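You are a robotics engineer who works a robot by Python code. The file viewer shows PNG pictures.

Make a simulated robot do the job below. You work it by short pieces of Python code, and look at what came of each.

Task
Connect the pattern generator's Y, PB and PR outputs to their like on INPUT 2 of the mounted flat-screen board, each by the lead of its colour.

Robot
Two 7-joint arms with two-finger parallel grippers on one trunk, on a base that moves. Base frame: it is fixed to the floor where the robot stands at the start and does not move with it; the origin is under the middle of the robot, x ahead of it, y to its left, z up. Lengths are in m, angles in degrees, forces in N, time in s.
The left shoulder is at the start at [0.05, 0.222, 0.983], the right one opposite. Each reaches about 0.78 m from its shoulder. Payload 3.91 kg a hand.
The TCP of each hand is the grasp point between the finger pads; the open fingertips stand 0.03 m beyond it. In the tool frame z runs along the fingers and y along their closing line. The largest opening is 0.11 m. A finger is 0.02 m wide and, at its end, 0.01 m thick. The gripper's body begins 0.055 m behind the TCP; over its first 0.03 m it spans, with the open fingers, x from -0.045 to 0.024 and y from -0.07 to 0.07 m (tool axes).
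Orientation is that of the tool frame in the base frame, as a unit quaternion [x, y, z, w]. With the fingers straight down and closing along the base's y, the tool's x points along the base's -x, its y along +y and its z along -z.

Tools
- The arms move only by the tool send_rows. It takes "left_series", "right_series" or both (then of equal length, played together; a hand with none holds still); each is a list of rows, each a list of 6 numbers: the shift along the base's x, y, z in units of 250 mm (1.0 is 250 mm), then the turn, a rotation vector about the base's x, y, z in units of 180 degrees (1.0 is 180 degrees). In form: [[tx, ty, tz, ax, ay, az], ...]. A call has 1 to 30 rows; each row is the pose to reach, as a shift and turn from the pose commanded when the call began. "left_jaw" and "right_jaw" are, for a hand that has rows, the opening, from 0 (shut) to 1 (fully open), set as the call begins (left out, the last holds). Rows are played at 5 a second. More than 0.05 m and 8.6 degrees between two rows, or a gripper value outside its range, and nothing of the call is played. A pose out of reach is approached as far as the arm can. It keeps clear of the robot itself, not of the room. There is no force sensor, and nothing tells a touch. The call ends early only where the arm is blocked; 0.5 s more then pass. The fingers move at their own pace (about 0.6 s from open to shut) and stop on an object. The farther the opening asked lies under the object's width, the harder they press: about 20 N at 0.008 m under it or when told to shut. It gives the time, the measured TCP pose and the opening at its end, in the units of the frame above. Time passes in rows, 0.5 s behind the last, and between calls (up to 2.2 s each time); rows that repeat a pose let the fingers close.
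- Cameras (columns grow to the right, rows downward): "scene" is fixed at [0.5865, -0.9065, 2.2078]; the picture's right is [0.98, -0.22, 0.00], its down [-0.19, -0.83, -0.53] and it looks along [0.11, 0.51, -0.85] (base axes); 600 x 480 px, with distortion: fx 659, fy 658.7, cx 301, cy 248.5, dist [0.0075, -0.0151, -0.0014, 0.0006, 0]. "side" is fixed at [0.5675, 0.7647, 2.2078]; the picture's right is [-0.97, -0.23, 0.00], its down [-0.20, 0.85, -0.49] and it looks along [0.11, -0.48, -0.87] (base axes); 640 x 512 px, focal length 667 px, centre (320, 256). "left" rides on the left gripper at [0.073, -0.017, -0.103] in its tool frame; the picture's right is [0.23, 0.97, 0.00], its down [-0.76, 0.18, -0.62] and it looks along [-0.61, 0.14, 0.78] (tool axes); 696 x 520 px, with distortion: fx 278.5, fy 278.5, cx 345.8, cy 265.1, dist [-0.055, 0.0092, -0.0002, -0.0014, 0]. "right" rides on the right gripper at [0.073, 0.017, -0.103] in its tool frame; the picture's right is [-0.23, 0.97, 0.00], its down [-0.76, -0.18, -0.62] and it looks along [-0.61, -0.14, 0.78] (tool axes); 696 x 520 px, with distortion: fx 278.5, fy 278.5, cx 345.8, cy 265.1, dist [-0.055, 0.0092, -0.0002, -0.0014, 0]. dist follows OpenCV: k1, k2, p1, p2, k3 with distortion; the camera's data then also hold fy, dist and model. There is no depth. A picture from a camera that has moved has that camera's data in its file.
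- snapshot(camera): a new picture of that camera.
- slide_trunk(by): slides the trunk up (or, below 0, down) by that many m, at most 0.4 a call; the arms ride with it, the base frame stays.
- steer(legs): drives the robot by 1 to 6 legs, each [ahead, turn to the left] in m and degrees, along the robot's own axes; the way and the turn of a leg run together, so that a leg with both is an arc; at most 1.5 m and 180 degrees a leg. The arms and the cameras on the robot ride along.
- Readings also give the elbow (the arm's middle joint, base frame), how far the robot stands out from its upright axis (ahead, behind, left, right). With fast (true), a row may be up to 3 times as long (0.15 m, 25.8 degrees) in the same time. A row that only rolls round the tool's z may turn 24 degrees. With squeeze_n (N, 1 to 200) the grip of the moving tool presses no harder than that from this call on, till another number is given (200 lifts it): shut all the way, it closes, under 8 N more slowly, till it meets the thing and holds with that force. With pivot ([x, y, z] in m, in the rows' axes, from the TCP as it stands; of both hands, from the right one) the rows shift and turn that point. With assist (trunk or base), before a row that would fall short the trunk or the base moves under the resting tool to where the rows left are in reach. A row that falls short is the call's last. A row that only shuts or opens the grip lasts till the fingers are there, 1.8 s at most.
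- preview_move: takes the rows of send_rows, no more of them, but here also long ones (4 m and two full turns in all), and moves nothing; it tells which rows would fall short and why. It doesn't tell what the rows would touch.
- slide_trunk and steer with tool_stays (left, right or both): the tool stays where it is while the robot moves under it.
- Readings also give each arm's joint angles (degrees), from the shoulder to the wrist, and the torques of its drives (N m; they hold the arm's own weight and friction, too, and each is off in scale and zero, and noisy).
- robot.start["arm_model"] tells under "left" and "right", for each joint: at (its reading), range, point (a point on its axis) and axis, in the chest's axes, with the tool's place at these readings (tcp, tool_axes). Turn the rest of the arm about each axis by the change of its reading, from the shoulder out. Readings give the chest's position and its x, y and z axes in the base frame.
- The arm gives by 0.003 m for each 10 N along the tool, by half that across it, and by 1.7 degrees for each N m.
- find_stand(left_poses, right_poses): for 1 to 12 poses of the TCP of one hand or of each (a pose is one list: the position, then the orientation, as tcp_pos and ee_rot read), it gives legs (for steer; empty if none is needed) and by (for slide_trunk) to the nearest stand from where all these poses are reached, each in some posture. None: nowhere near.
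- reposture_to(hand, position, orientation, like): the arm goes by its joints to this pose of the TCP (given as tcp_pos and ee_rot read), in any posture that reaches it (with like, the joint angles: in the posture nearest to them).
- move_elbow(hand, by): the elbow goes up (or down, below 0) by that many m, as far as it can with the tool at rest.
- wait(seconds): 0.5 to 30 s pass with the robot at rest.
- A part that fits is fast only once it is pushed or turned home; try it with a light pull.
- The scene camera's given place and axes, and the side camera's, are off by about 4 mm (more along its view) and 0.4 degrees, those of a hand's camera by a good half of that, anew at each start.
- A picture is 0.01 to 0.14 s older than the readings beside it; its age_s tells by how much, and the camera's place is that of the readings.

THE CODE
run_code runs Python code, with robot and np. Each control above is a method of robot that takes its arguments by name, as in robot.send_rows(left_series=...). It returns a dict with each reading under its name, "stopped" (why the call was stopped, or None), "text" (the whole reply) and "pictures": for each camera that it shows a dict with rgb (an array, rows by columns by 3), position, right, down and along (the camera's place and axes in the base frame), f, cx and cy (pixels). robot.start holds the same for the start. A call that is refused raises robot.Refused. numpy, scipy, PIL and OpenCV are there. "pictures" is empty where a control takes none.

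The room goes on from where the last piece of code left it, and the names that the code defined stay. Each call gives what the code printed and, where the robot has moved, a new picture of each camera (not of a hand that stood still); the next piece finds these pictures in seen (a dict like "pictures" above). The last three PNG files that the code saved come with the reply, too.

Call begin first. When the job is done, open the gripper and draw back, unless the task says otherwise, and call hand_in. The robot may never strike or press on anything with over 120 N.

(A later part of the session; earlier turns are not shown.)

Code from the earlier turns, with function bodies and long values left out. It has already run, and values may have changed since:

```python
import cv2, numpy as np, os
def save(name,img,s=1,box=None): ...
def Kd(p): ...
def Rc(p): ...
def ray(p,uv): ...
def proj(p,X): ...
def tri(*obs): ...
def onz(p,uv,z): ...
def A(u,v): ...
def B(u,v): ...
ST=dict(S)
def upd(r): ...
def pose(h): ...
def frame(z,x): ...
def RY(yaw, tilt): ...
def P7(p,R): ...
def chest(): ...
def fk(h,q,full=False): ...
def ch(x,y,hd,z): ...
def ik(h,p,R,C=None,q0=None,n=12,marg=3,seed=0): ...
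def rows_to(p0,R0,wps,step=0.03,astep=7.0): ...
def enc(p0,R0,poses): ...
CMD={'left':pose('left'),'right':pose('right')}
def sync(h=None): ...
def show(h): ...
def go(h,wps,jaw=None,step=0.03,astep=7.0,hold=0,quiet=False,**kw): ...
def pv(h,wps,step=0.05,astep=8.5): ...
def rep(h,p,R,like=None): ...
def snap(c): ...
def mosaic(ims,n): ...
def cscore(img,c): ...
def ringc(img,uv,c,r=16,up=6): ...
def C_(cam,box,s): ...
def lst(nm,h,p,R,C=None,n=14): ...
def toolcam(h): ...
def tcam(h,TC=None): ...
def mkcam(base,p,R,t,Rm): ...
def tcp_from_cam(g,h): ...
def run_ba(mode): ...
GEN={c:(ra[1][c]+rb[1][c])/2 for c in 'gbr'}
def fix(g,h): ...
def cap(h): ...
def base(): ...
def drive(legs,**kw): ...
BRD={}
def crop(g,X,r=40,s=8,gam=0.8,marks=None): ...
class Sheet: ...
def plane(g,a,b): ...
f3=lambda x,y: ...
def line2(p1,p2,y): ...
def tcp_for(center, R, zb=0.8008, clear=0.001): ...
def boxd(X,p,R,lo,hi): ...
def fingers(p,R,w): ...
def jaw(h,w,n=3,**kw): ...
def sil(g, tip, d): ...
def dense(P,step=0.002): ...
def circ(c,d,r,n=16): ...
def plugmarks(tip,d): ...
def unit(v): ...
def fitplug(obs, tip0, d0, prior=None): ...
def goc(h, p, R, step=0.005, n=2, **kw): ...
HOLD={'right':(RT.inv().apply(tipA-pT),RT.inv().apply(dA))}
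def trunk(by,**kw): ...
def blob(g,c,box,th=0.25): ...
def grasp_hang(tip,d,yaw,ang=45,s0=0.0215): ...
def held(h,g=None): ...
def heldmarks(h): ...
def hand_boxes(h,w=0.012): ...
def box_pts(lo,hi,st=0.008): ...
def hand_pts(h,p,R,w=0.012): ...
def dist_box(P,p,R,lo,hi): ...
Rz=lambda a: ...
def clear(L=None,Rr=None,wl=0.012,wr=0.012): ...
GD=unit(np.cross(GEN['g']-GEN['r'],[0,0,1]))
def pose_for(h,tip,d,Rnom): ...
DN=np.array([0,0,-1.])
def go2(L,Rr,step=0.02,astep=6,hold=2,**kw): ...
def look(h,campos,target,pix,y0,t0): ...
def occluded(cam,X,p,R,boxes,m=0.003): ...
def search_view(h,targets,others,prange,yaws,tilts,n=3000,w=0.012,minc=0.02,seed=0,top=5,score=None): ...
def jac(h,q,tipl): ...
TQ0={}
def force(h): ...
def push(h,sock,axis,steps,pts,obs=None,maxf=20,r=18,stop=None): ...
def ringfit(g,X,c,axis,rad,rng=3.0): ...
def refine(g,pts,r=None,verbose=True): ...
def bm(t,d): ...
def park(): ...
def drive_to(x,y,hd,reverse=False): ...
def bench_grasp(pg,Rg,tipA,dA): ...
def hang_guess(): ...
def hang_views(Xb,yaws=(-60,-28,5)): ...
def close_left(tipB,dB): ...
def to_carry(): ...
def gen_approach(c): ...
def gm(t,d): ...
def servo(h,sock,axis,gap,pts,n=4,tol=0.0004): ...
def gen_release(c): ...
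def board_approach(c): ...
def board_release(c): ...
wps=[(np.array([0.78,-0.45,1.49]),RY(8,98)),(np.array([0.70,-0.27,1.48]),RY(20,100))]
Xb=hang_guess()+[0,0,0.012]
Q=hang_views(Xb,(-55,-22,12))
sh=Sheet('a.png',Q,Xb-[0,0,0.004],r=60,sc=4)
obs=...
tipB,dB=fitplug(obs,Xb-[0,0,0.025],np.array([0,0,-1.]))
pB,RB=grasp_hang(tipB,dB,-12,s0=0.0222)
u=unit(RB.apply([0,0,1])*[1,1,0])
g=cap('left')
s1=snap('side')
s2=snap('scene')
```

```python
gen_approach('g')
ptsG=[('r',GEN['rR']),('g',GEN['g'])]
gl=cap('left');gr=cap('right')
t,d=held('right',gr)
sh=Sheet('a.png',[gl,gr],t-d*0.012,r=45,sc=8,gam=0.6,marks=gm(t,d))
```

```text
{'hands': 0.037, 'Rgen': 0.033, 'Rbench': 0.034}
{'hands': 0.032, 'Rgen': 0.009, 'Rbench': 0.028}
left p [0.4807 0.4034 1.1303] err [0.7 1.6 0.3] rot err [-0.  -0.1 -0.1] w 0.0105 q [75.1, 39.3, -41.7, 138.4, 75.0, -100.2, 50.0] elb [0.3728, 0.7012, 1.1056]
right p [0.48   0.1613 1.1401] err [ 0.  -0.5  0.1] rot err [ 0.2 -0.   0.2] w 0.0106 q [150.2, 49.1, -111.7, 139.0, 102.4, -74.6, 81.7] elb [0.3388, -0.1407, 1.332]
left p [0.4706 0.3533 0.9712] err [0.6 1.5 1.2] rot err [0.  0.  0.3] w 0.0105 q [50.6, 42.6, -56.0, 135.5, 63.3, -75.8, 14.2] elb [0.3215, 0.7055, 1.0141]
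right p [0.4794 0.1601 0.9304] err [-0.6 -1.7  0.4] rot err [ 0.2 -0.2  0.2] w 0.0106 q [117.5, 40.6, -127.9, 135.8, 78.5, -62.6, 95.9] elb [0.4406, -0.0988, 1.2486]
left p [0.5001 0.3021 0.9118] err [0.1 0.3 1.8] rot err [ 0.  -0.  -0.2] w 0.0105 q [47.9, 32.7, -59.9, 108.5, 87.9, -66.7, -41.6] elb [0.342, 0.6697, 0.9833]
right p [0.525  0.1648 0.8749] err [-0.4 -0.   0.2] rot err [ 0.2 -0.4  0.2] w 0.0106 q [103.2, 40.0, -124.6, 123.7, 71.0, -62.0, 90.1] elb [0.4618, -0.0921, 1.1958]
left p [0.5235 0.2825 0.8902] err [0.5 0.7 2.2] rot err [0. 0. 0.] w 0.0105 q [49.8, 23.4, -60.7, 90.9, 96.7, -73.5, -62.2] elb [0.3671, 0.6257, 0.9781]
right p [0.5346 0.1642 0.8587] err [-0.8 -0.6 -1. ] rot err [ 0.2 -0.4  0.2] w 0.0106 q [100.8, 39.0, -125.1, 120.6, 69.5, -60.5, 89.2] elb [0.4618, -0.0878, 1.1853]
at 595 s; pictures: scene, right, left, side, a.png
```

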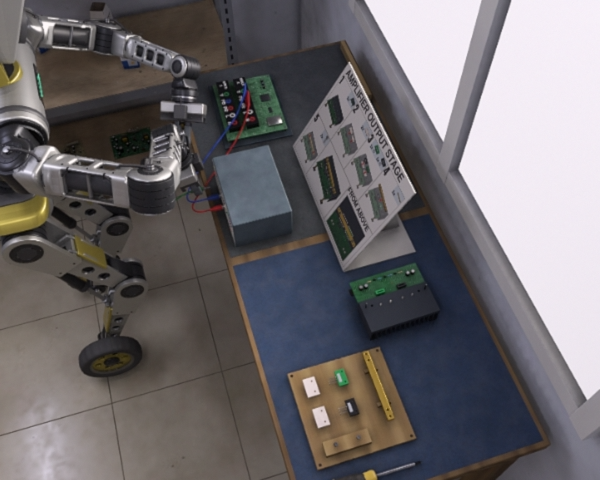

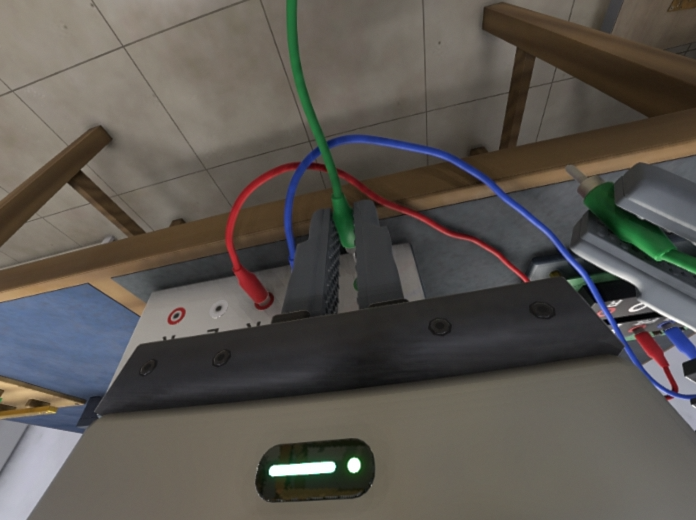

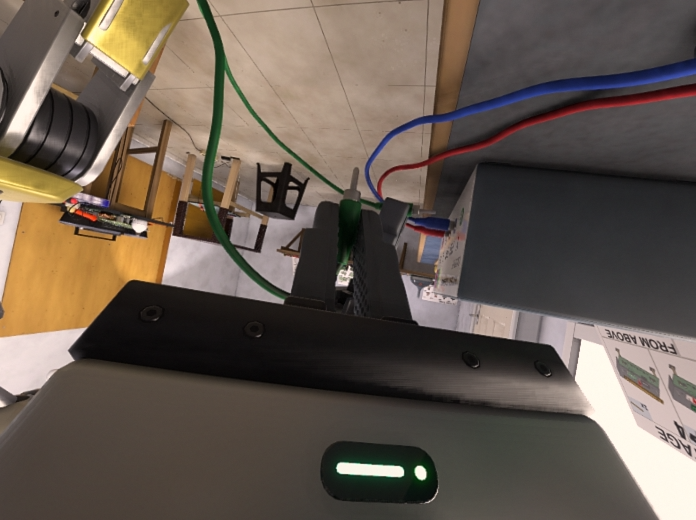

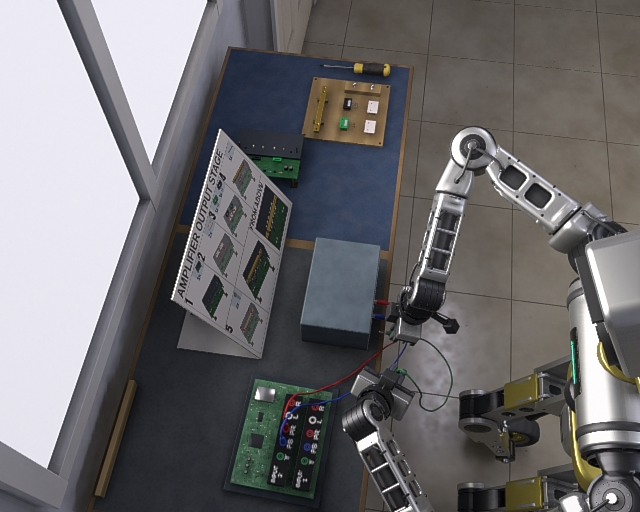

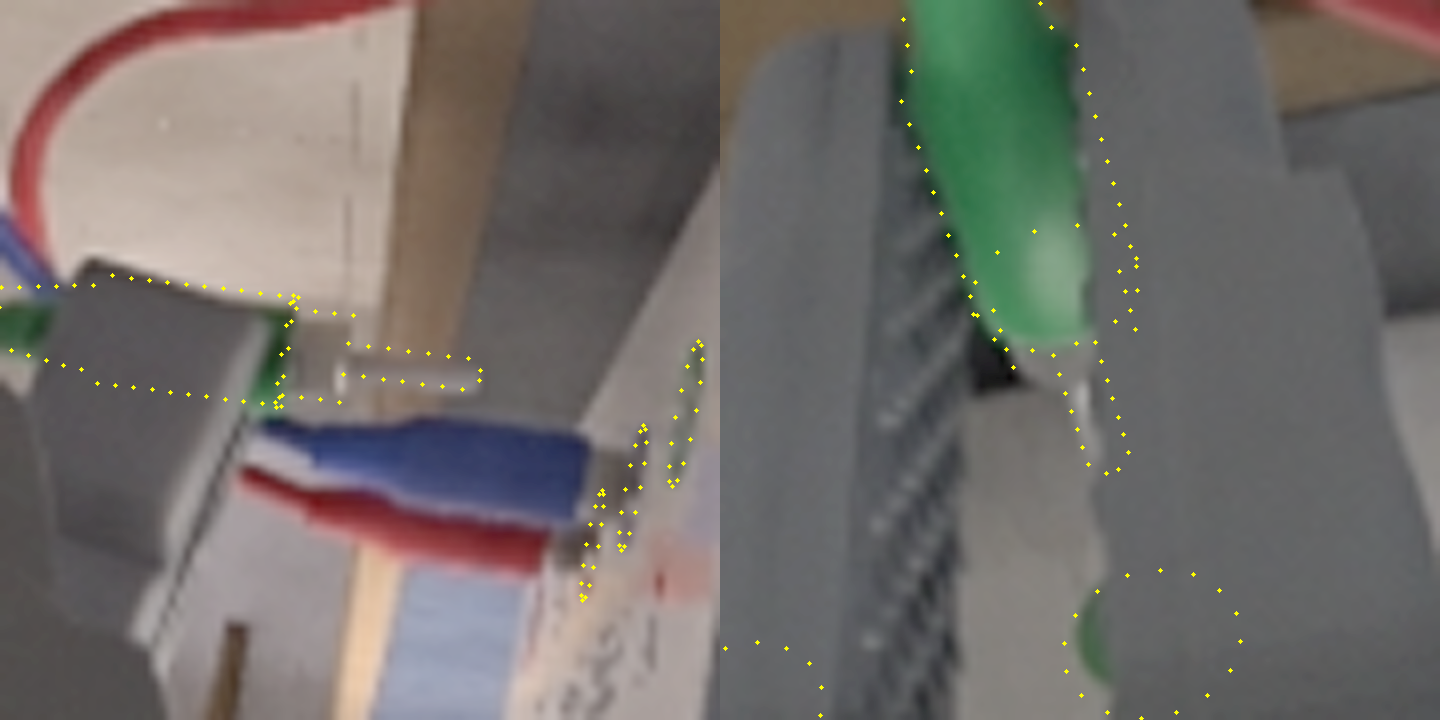

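```python
HOLD['right']=(HOLD['right'][0]+np.array([0,0,-0.0002]),unit([-0.979,0,0.204]))
gr=servo('right',GEN['g'],GD,0.002,ptsG,n=5)
gr=refine(cap('right'),ptsG)
gl=cap('left');t,d=held('right',gr)
sh=Sheet('a.png',[gl,gr],t,r=30,sc=12,gam=0.6,marks=gm(t,d))
```

```text
tip err mm [-19.16  -1.13   0.6 ] tilt deg [ 0.02 -0.25 -0.23]
 tip err mm [ 0.31 -0.67 -0.42] tilt deg [ 0.02 -0.22 -0.24]
 tip err mm [ 0.23 -0.72 -0.41] tilt deg [ 0.02 -0.25 -0.28]
 tip err mm [0.22 0.66 0.92] tilt deg [ 0.02 -0.31 -0.18]
 tip err mm [-0.05 -0.4   0.69] tilt deg [ 0.02 -0.24 -0.28]
 refine mm [-0.32 -0.2  -0.13] res px [-0. -0.]
at 599 s; pictures: scene, right, side, a.png
```

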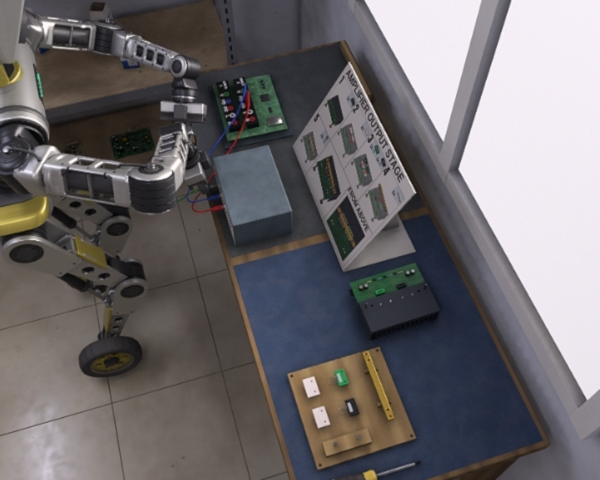

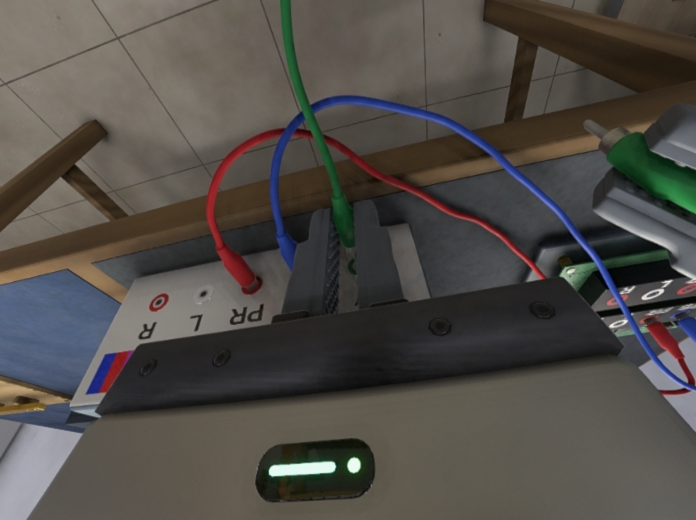

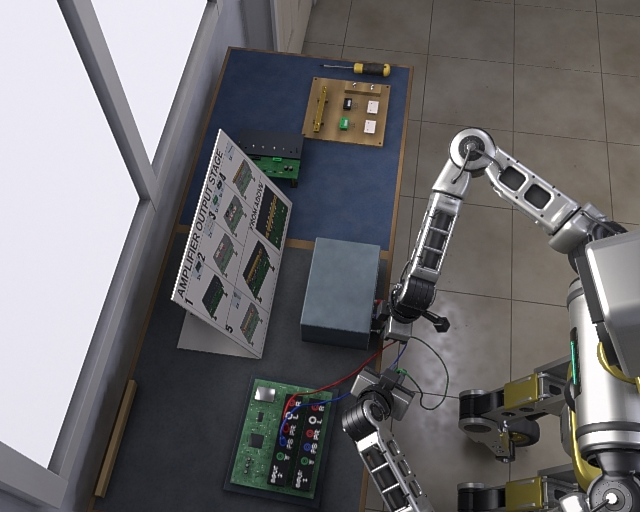

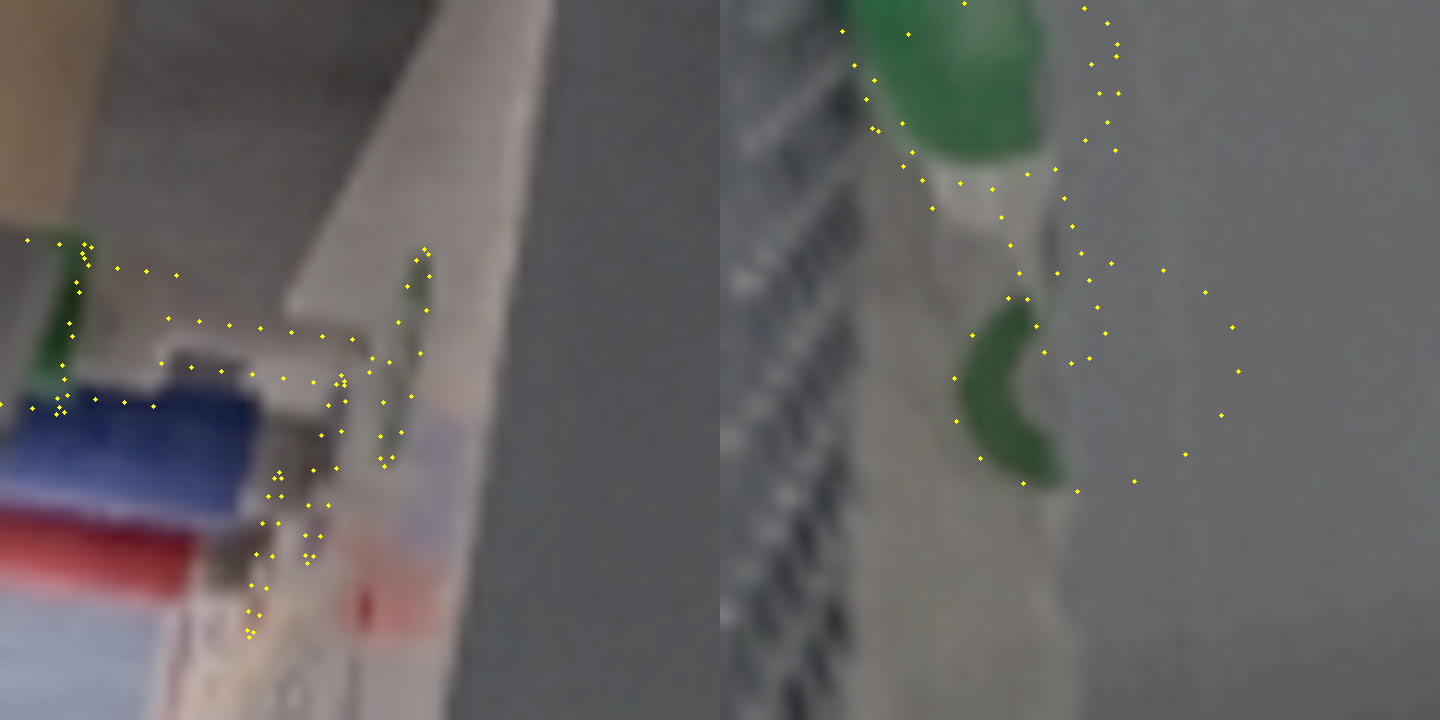

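```python
go('right',(CMD['right'][0]+[0,0.0004,0],CMD['right'][1]),hold=1,quiet=True)
TQ0['right']=np.array(ST['right_joint torques'])
log=push('right',GEN['g'],GD,[0.0015,0.0015,0.002,0.002,0.002],ptsG,'left',maxf=11)
sh=Sheet('a.png',[l[1] for l in log],GEN['g']-GD*0.015,r=40,sc=6,gam=0.6)
```

```text
depth -0.7 lat [-0.   0.3  0.6] lag 1.0 tilt [-0.   0.3  0.2] w 0.0106 F [-0.1 -0.3  0.4]
depth 0.5 lat [-0.1  1.   0.8] lag 1.4 tilt [-0.   0.3  0.2] w 0.0106 F [-0.1 -0.1  0.8]
depth 1.1 lat [-0.   0.6  0.7] lag 2.7 tilt [-0.   0.4  0.3] w 0.0106 F [ 5.  -0.2 -1.8]
depth 4.3 lat [ 0.  -0.5  0.6] lag 1.5 tilt [-0.   0.4  0.3] w 0.0106 F [ 3.5  0.1 -2.5]
depth 5.6 lat [-0.   0.1  1.1] lag 2.2 tilt [-0.   0.3  0.2] w 0.0106 F [ 4.4  0.5 -2.8]
at 603 s; pictures: scene, right, side, a.png
```

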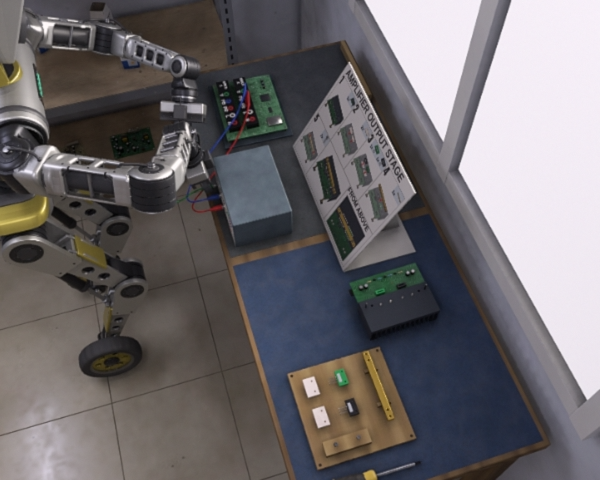

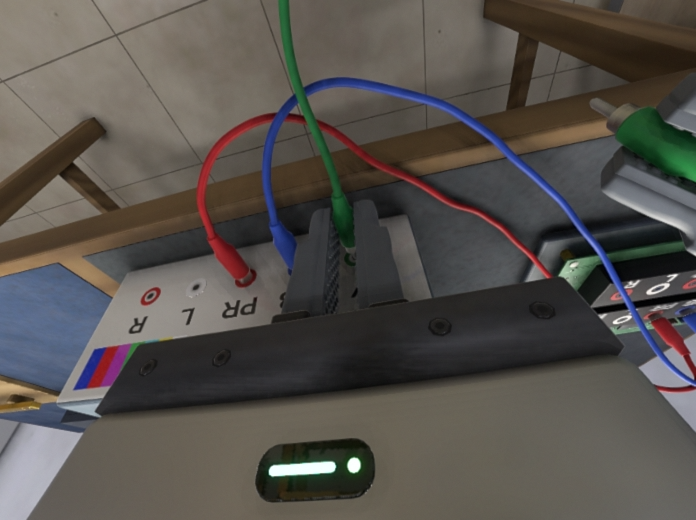

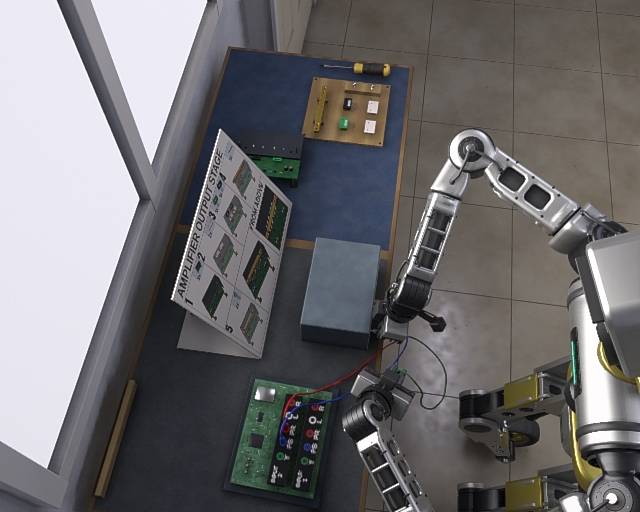

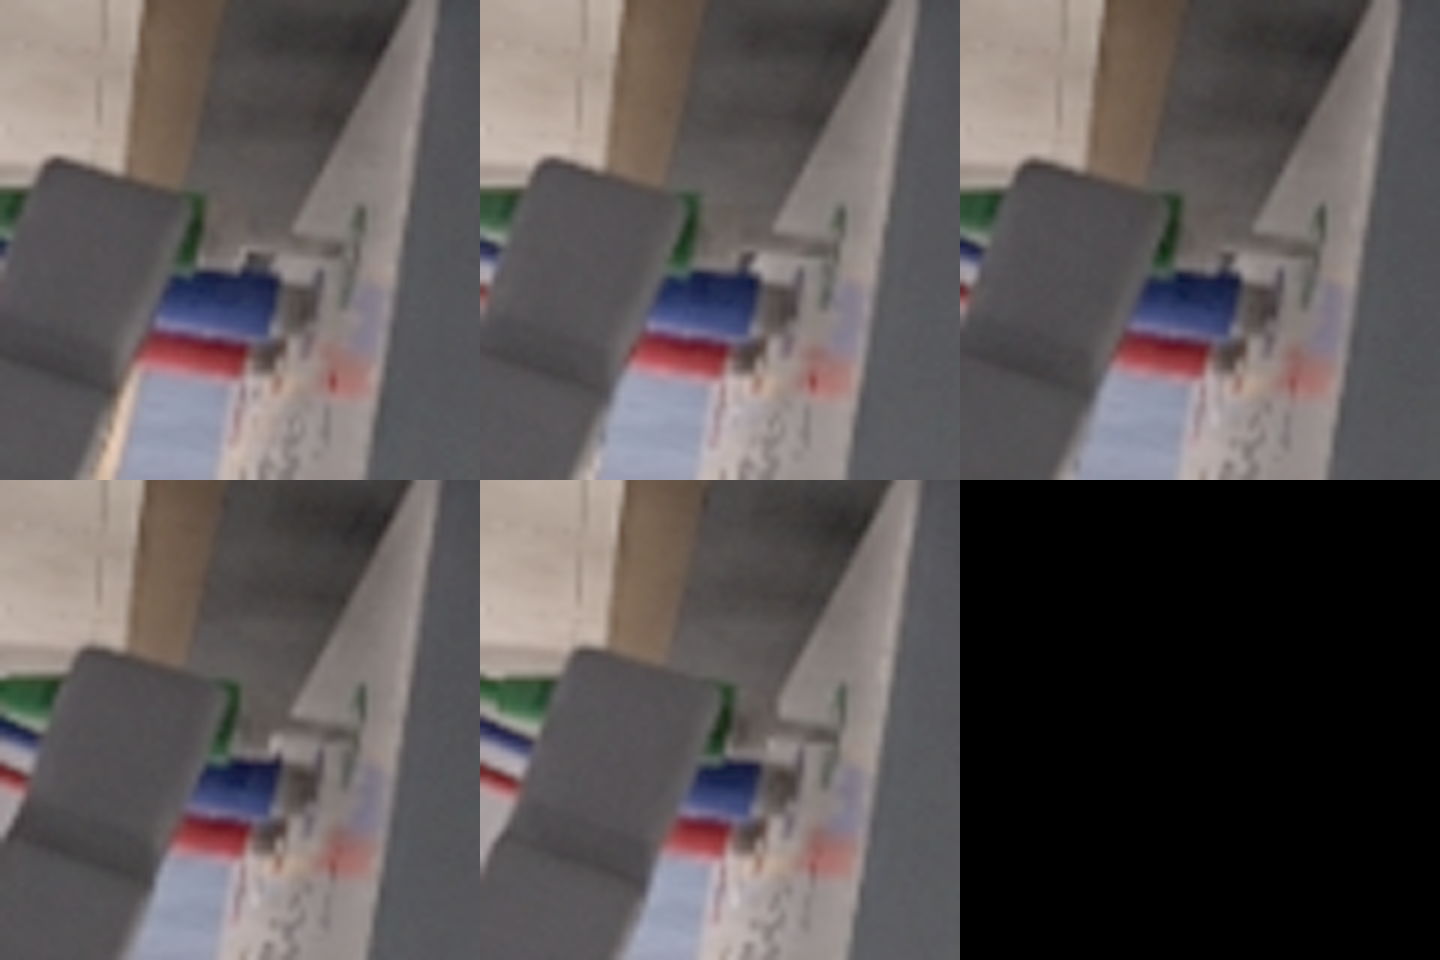

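```python
log=push('right',GEN['g'],GD,[0.002]*9,ptsG,'left',maxf=19)
sh=Sheet('a.png',[l[1] for l in log][-6:],GEN['g']-GD*0.015,r=40,sc=6,gam=0.6)
```

```text
depth 7.1 lat [-0.   0.4  1.4] lag 2.7 tilt [-0.   0.4  0.2] w 0.0106 F [ 5.8  0.8 -3.7]
depth 7.9 lat [-0.   0.4  1.3] lag 3.9 tilt [-0.   0.6  0.3] w 0.0106 F [ 9.5  0.1 -3. ]
depth 9.5 lat [ 0.  -0.2  0.8] lag 4.2 tilt [-0.   0.7  0.1] w 0.0106 F [12.8  1.6 -5.3]
depth 9.7 lat [-0.   0.6  1.2] lag 5.7 tilt [-0.1  1.4  0.1] w 0.0106 F [16.1  2.  -6.7]
depth 13.8 lat [ 0.  -0.3  0.6] lag 3.7 tilt [-0.1  1.1  0.3] w 0.0106 F [13.2  1.1 -5.4]
depth 14.1 lat [-0.   0.2  0.7] lag 5.4 tilt [-0.1  1.2  0.3] w 0.0106 F [16.7  0.5 -6.4]
depth 14.0 lat [-0.   0.3  0.6] lag 7.3 tilt [-0.1  1.6  0.2] w 0.0106 F [20.4  1.8 -7.6]
at 606 s; pictures: scene, right, side, a.png
```

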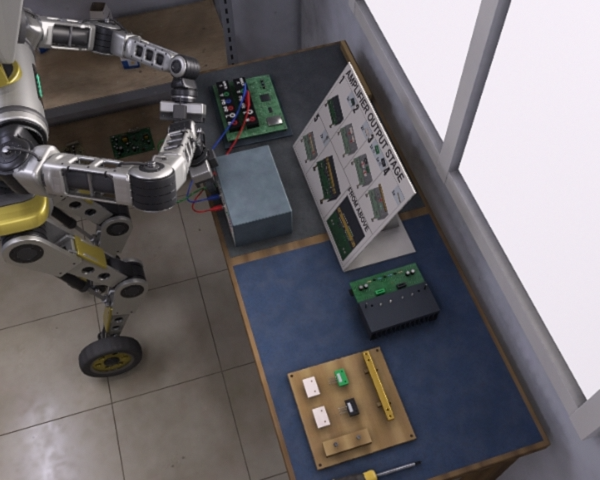

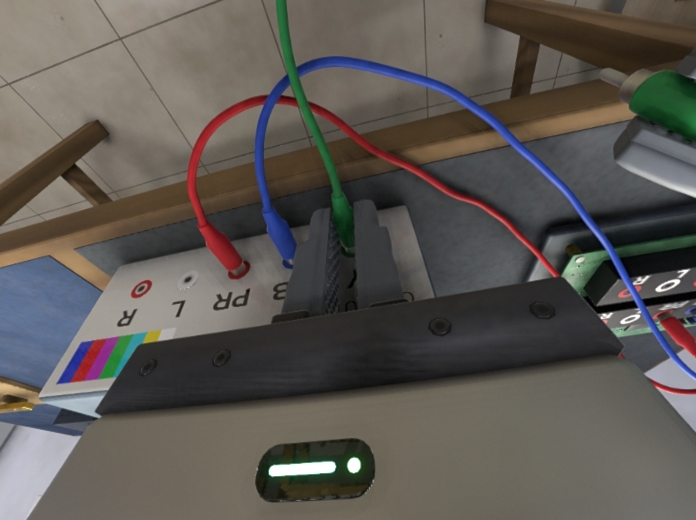

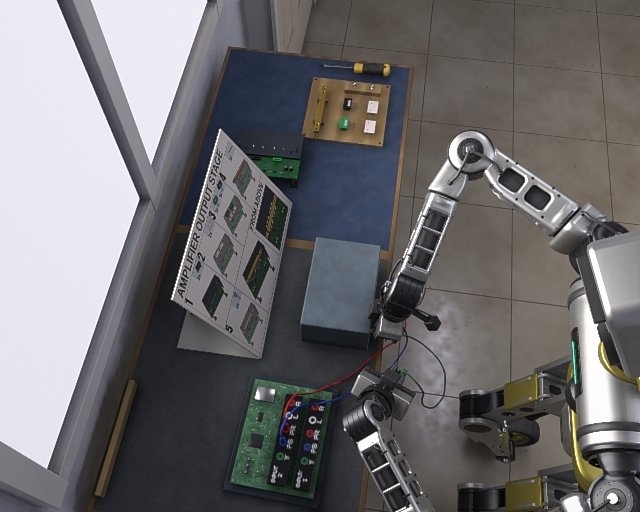

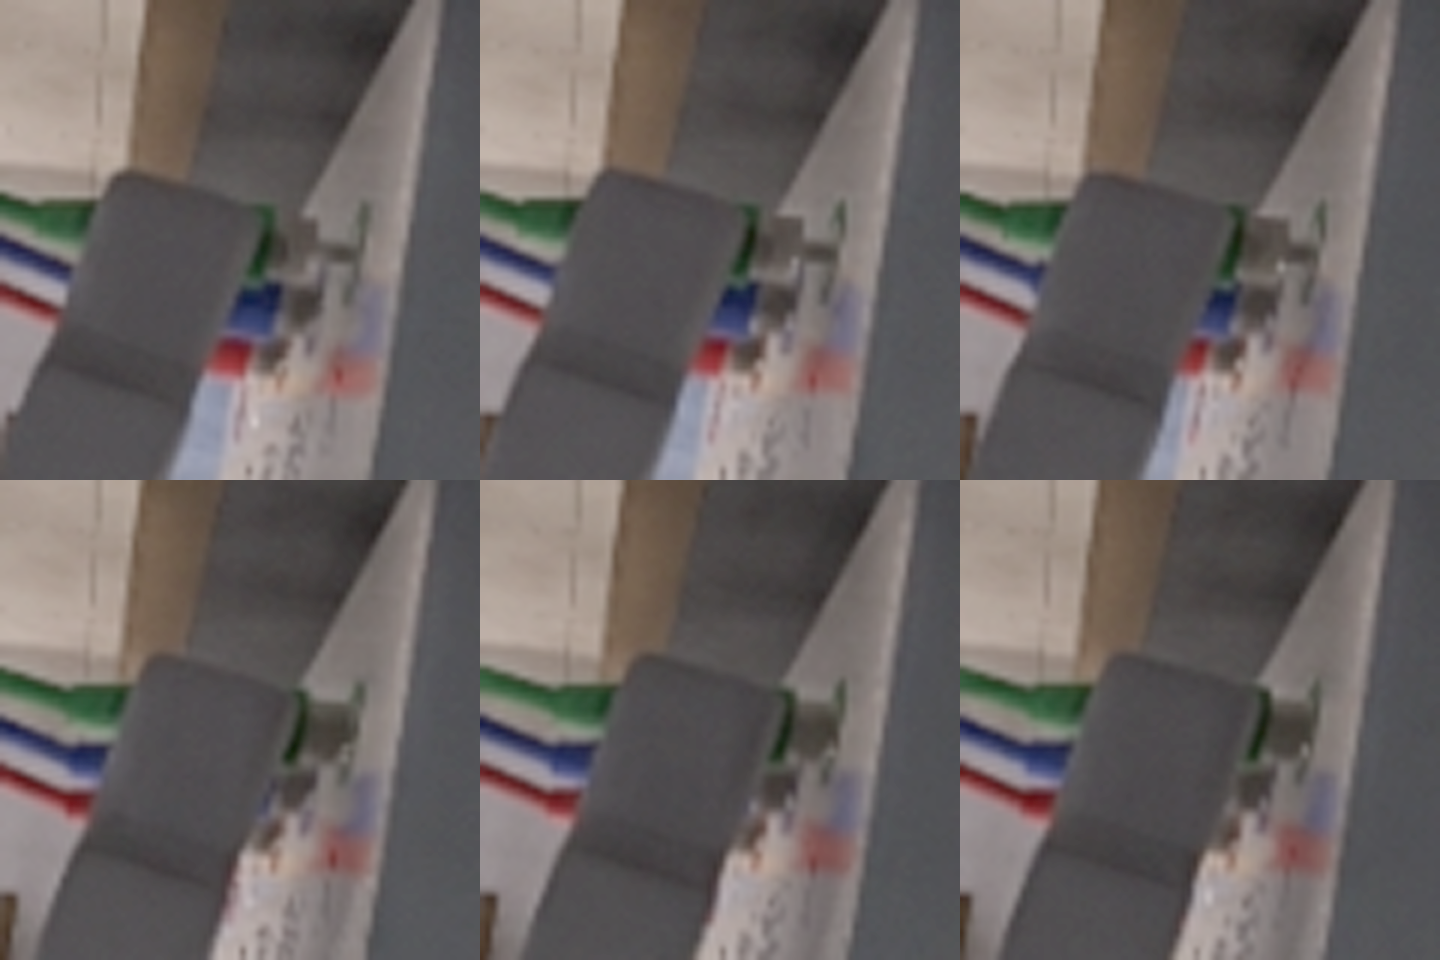

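```python
log=push('right',GEN['g'],GD,[-0.004,-0.003,-0.0015,-0.0005,0.0035,0.003,-0.005],ptsG,None,maxf=25)
sh=gen_release('g')
go('right',([0.53,0.10,1.0],RY(20,20)),jaw=0.05)
Lpre=board_approach('g')
```

```text
depth 14.2 lat [-0.   0.1  0.4] lag 3.2 tilt [-0.1  1.2  0.3] w 0.0106 F [12.8 -0.2 -4.8]
depth 14.1 lat [-0.   0.   0.3] lag 0.5 tilt [-0.1  0.8  0.3] w 0.0106 F [ 3.6 -0.6 -0.8]
depth 13.8 lat [-0.   0.4  0.7] lag -0.6 tilt [-0.   0.5  0.3] w 0.0106 F [-2.  -1.3 -0.1]
depth 13.9 lat [-0.   0.4  0.7] lag -1.1 tilt [-0.   0.5  0.3] w 0.0106 F [-3.  -1.6  0.3]
depth 13.5 lat [-0.   0.5  0.6] lag 2.6 tilt [-0.   0.7  0.3] w 0.0106 F [ 5.5 -0.7 -3.6]
depth 14.1 lat [-0.   0.3  0.7] lag 4.9 tilt [-0.1  1.   0.2] w 0.0106 F [11.4  0.1 -5.1]
depth 14.3 lat [ 0.  -0.1  0.1] lag -0.1 tilt [-0.   0.6  0.2] w 0.0106 F [-1.  -0.4 -0.2]
w 0.0227
right p [0.5493 0.1657 0.9197] err [-0.3 -2.2  0.7] rot err [ 0.1 -0.   0.2] w 0.0227 q [107.9, 41.0, -120.0, 120.4, 80.9, -65.7, 82.1] elb [0.4518, -0.0968, 1.214]
right p [0.5301 0.0986 0.9986] err [ 0.1 -1.4 -1.4] rot err [ 0.2 -0.1  0. ] w 0.005 q [122.2, 65.0, -119.1, 134.5, 83.1, -69.0, 55.9] elb [0.3585, -0.1911, 1.217]
left p [0.6599 0.487  0.9235] err [1.8 2.  0.8] rot err [ 0.2 -0.2 -0.2] w 0.0105 q [44.6, 34.9, -50.3, 107.8, 23.3, -77.8, 48.7] elb [0.3273, 0.6776, 0.9796]
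at 624 s; pictures: scene, right, left, side, a.png
```

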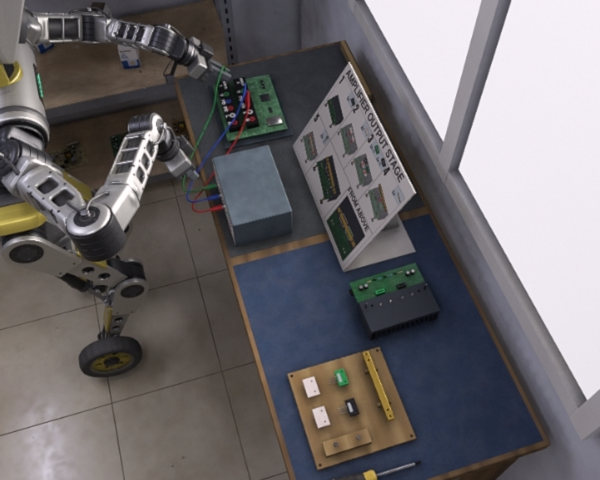

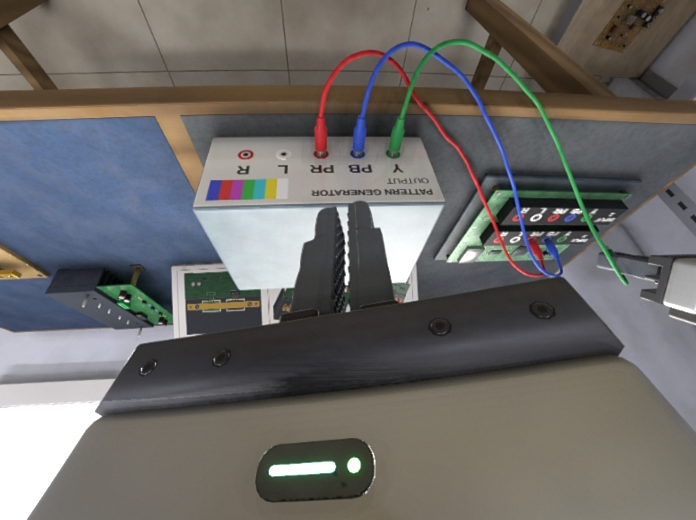

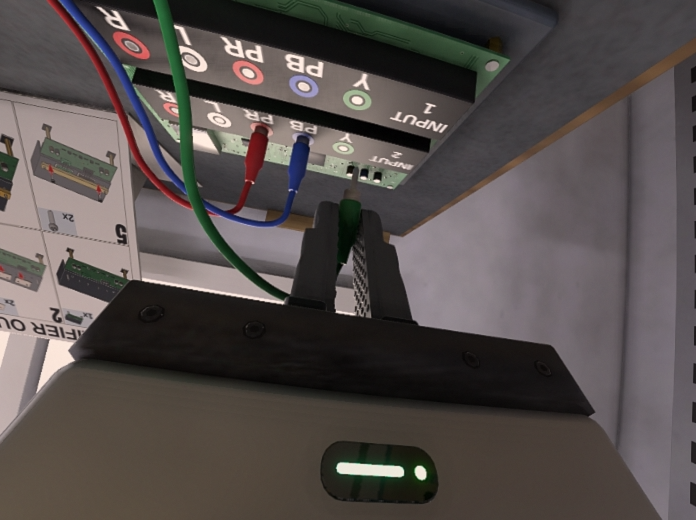

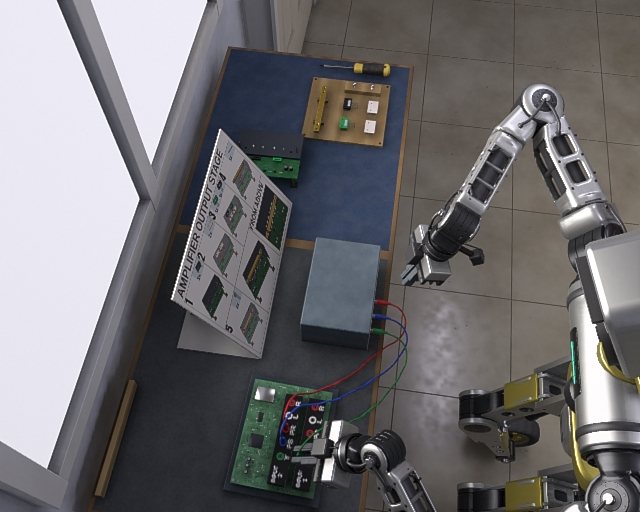

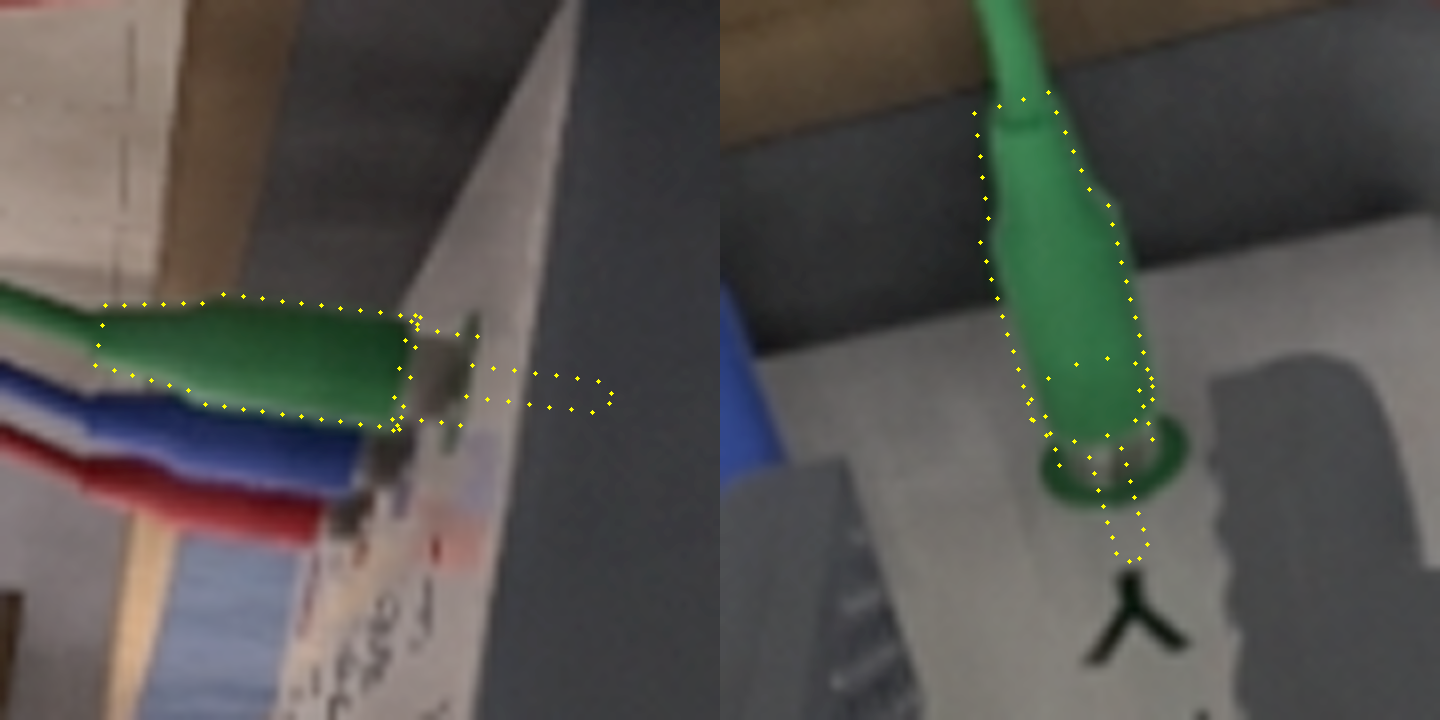

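```python
PRo=(np.array([0.785,0.315,0.95]),RY(50,38))
wps=[(np.array([0.62,0.14,1.02]),RY(30,30)),(np.array([0.76,0.27,0.99]),RY(45,38)),PRo]
clear(Lpre,PRo);pv('right',wps)
go('right',wps,step=0.02,hold=2)
go('left',(Lpre[0]+[-0.03,0.002,0.008],Lpre[1]),step=0.008,hold=2)
ptsB=[('g',BRD['g']),('g',BRD['g1']),('b',BRD['b1']),('r',BRD['r1'])]
gl=refine(cap('left'),ptsB);gr=refine(cap('right'),[('r',BRD['rR']),('b',BRD['b1']),('r',BRD['r1']),('g',BRD['g1'])])
t,d=held('left',gl)
sh=Sheet('a.png',[gl,gr],t-d*0.012,r=45,sc=8,gam=0.6,marks=bm(t,d))
```

```text
{'hands': 0.078, 'Lboard': 0.041}
every row is in reach
right p [0.7833 0.3137 0.9497] err [-1.7 -1.3 -0.3] rot err [-0.1  0.3  0. ] w 0.005 q [90.7, 15.5, -103.1, 57.6, 100.2, -41.7, -3.9] elb [0.5026, 0.0296, 1.1496]
left p [0.6734 0.4842 0.9197] err [0.3 0.2 1. ] rot err [ 0.1 -0.2 -0.3] w 0.0105 q [45.5, 33.2, -50.5, 103.8, 23.1, -75.9, 47.5] elb [0.3347, 0.6713, 0.981]
 refine mm [-0.54  0.18 -0.06] res px [ 0.   0.1  0.1 -0.4 -0.1  0.1 -0.   0.1]
 refine mm [ 1.29 -0.49  0.26] res px [-0.1  0.7 -0.3  0.3  0.5 -1.3 -0.1 -0.2]
at 630 s; pictures: scene, right, left, side, a.png
```

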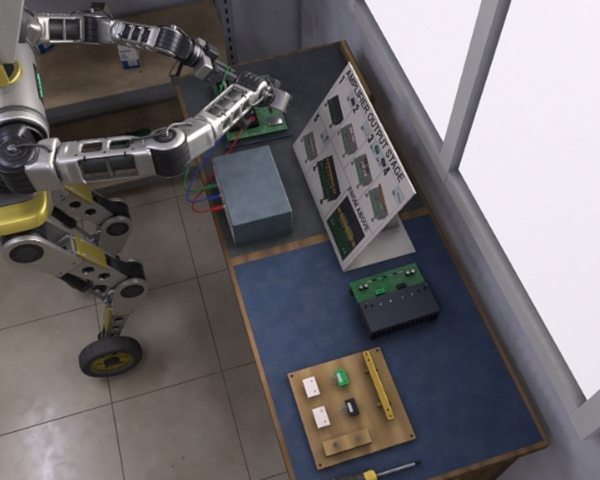

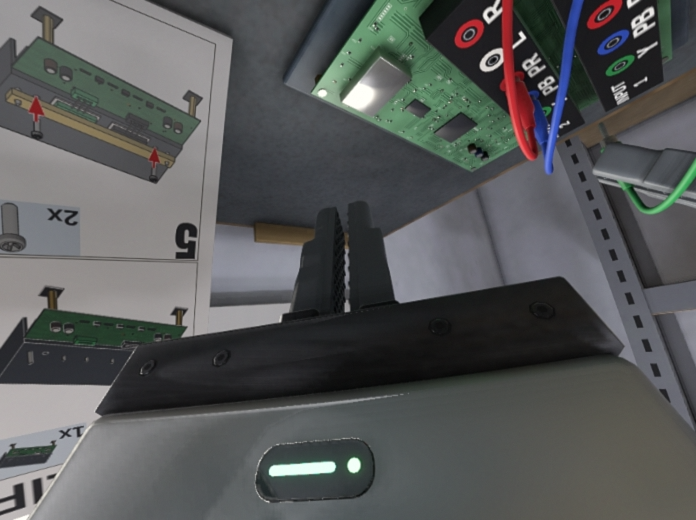

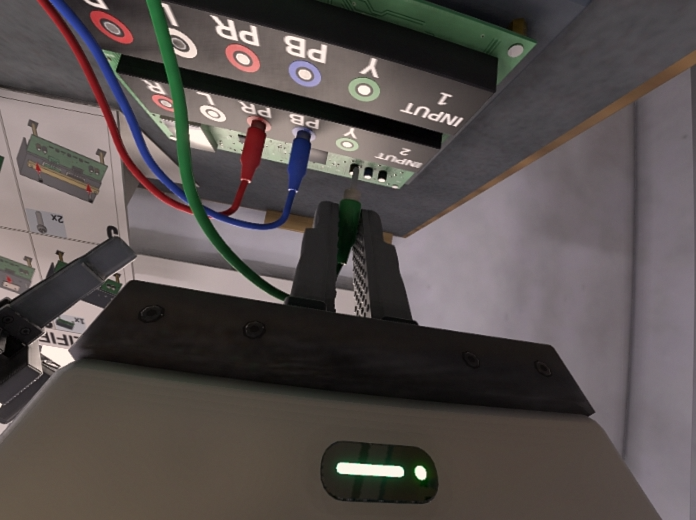

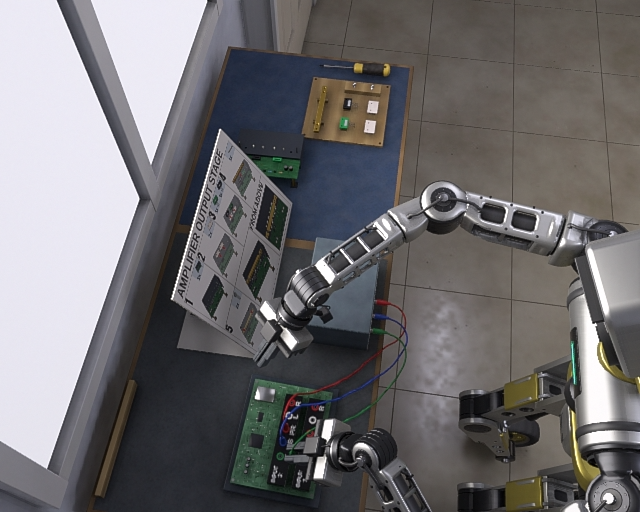

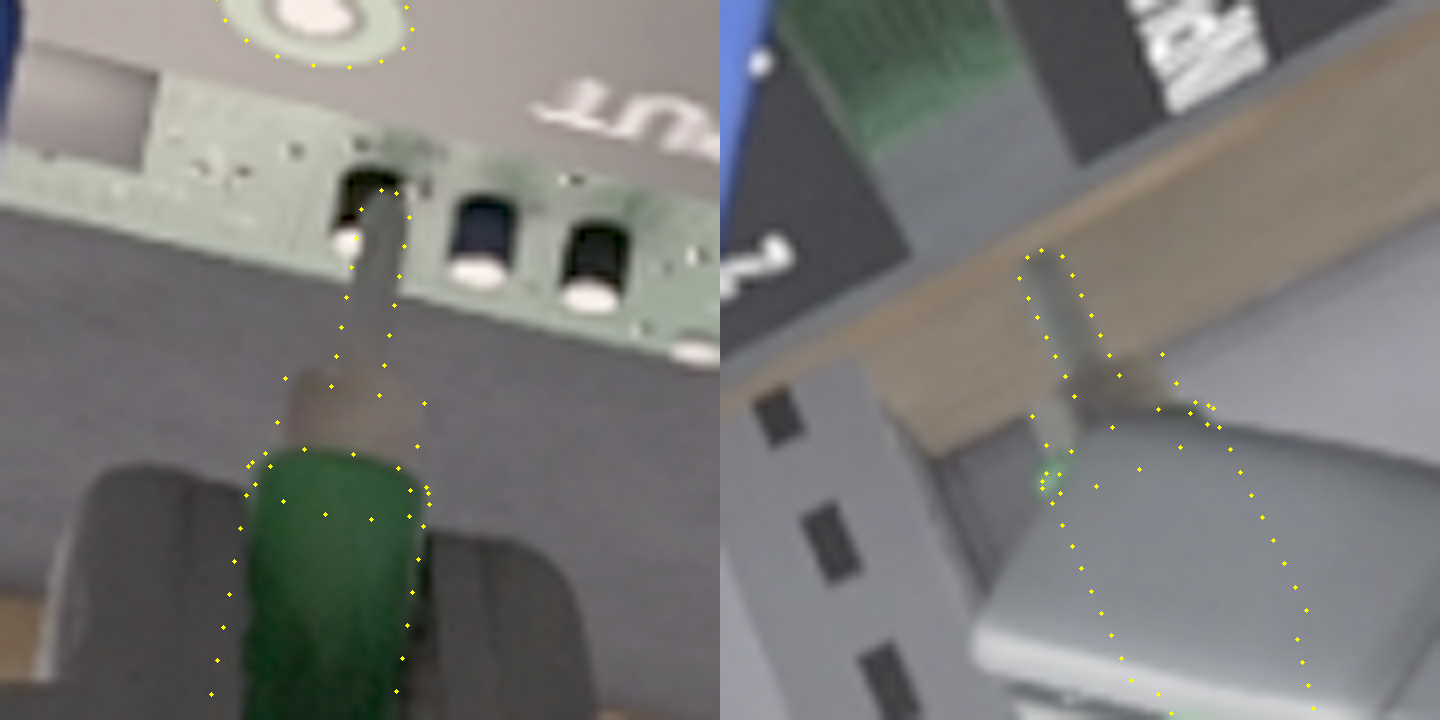

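```python
go('left',Lpre,step=0.006,hold=2)
gl=servo('left',BRD['g'],DN,0.002,ptsB,n=5)
TQ0['left']=np.array(ST['left_joint torques'])
log=push('left',BRD['g'],DN,[0.0015,0.0015,0.002,0.002,0.002],ptsB,None,maxf=7)
sh=Sheet('a.png',[gl]+[l[0] for l in log],BRD['g']+[0,0,0.008],r=60,sc=4)
```

```text
left p [0.7048 0.4827 0.9121] err [1.7 0.7 1.4] rot err [ 0.2 -0.2 -0.2] w 0.0105 q [47.8, 29.4, -51.0, 95.5, 23.1, -72.4, 44.9] elb [0.3493, 0.654, 0.9822]
 tip err mm [ 0.45  1.23 19.88] tilt deg [-0.11  0.15  0.  ]
 tip err mm [ 0.04 -0.31 -0.57] tilt deg [-0.04  0.17  0.  ]
depth -0.4 lat [ 0.2 -0.3  0. ] lag 1.7 tilt [-0.  -0.2 -0. ] w 0.0105 F [ 0.7 -0.4 -0.7]
depth 1.5 lat [ 0.1 -0.4  0. ] lag 1.3 tilt [ 0.  -0.2  0. ] w 0.0105 F [ 1.7 -0.3 -1.4]
depth 2.3 lat [-0.2 -0.2  0. ] lag 2.5 tilt [ 0.  -0.1  0. ] w 0.0105 F [ 2.6 -0.5 -2.4]
depth 4.0 lat [-0.2 -0.3  0. ] lag 2.9 tilt [ 0.1 -0.3  0. ] w 0.0105 F [ 1.9 -0.4 -3.6]
depth 6.4 lat [-0.2 -0.2  0. ] lag 2.4 tilt [ 0.2 -0.3  0. ] w 0.0105 F [ 2.7 -0.6 -4.6]
at 636 s; pictures: scene, left, side, a.png
```

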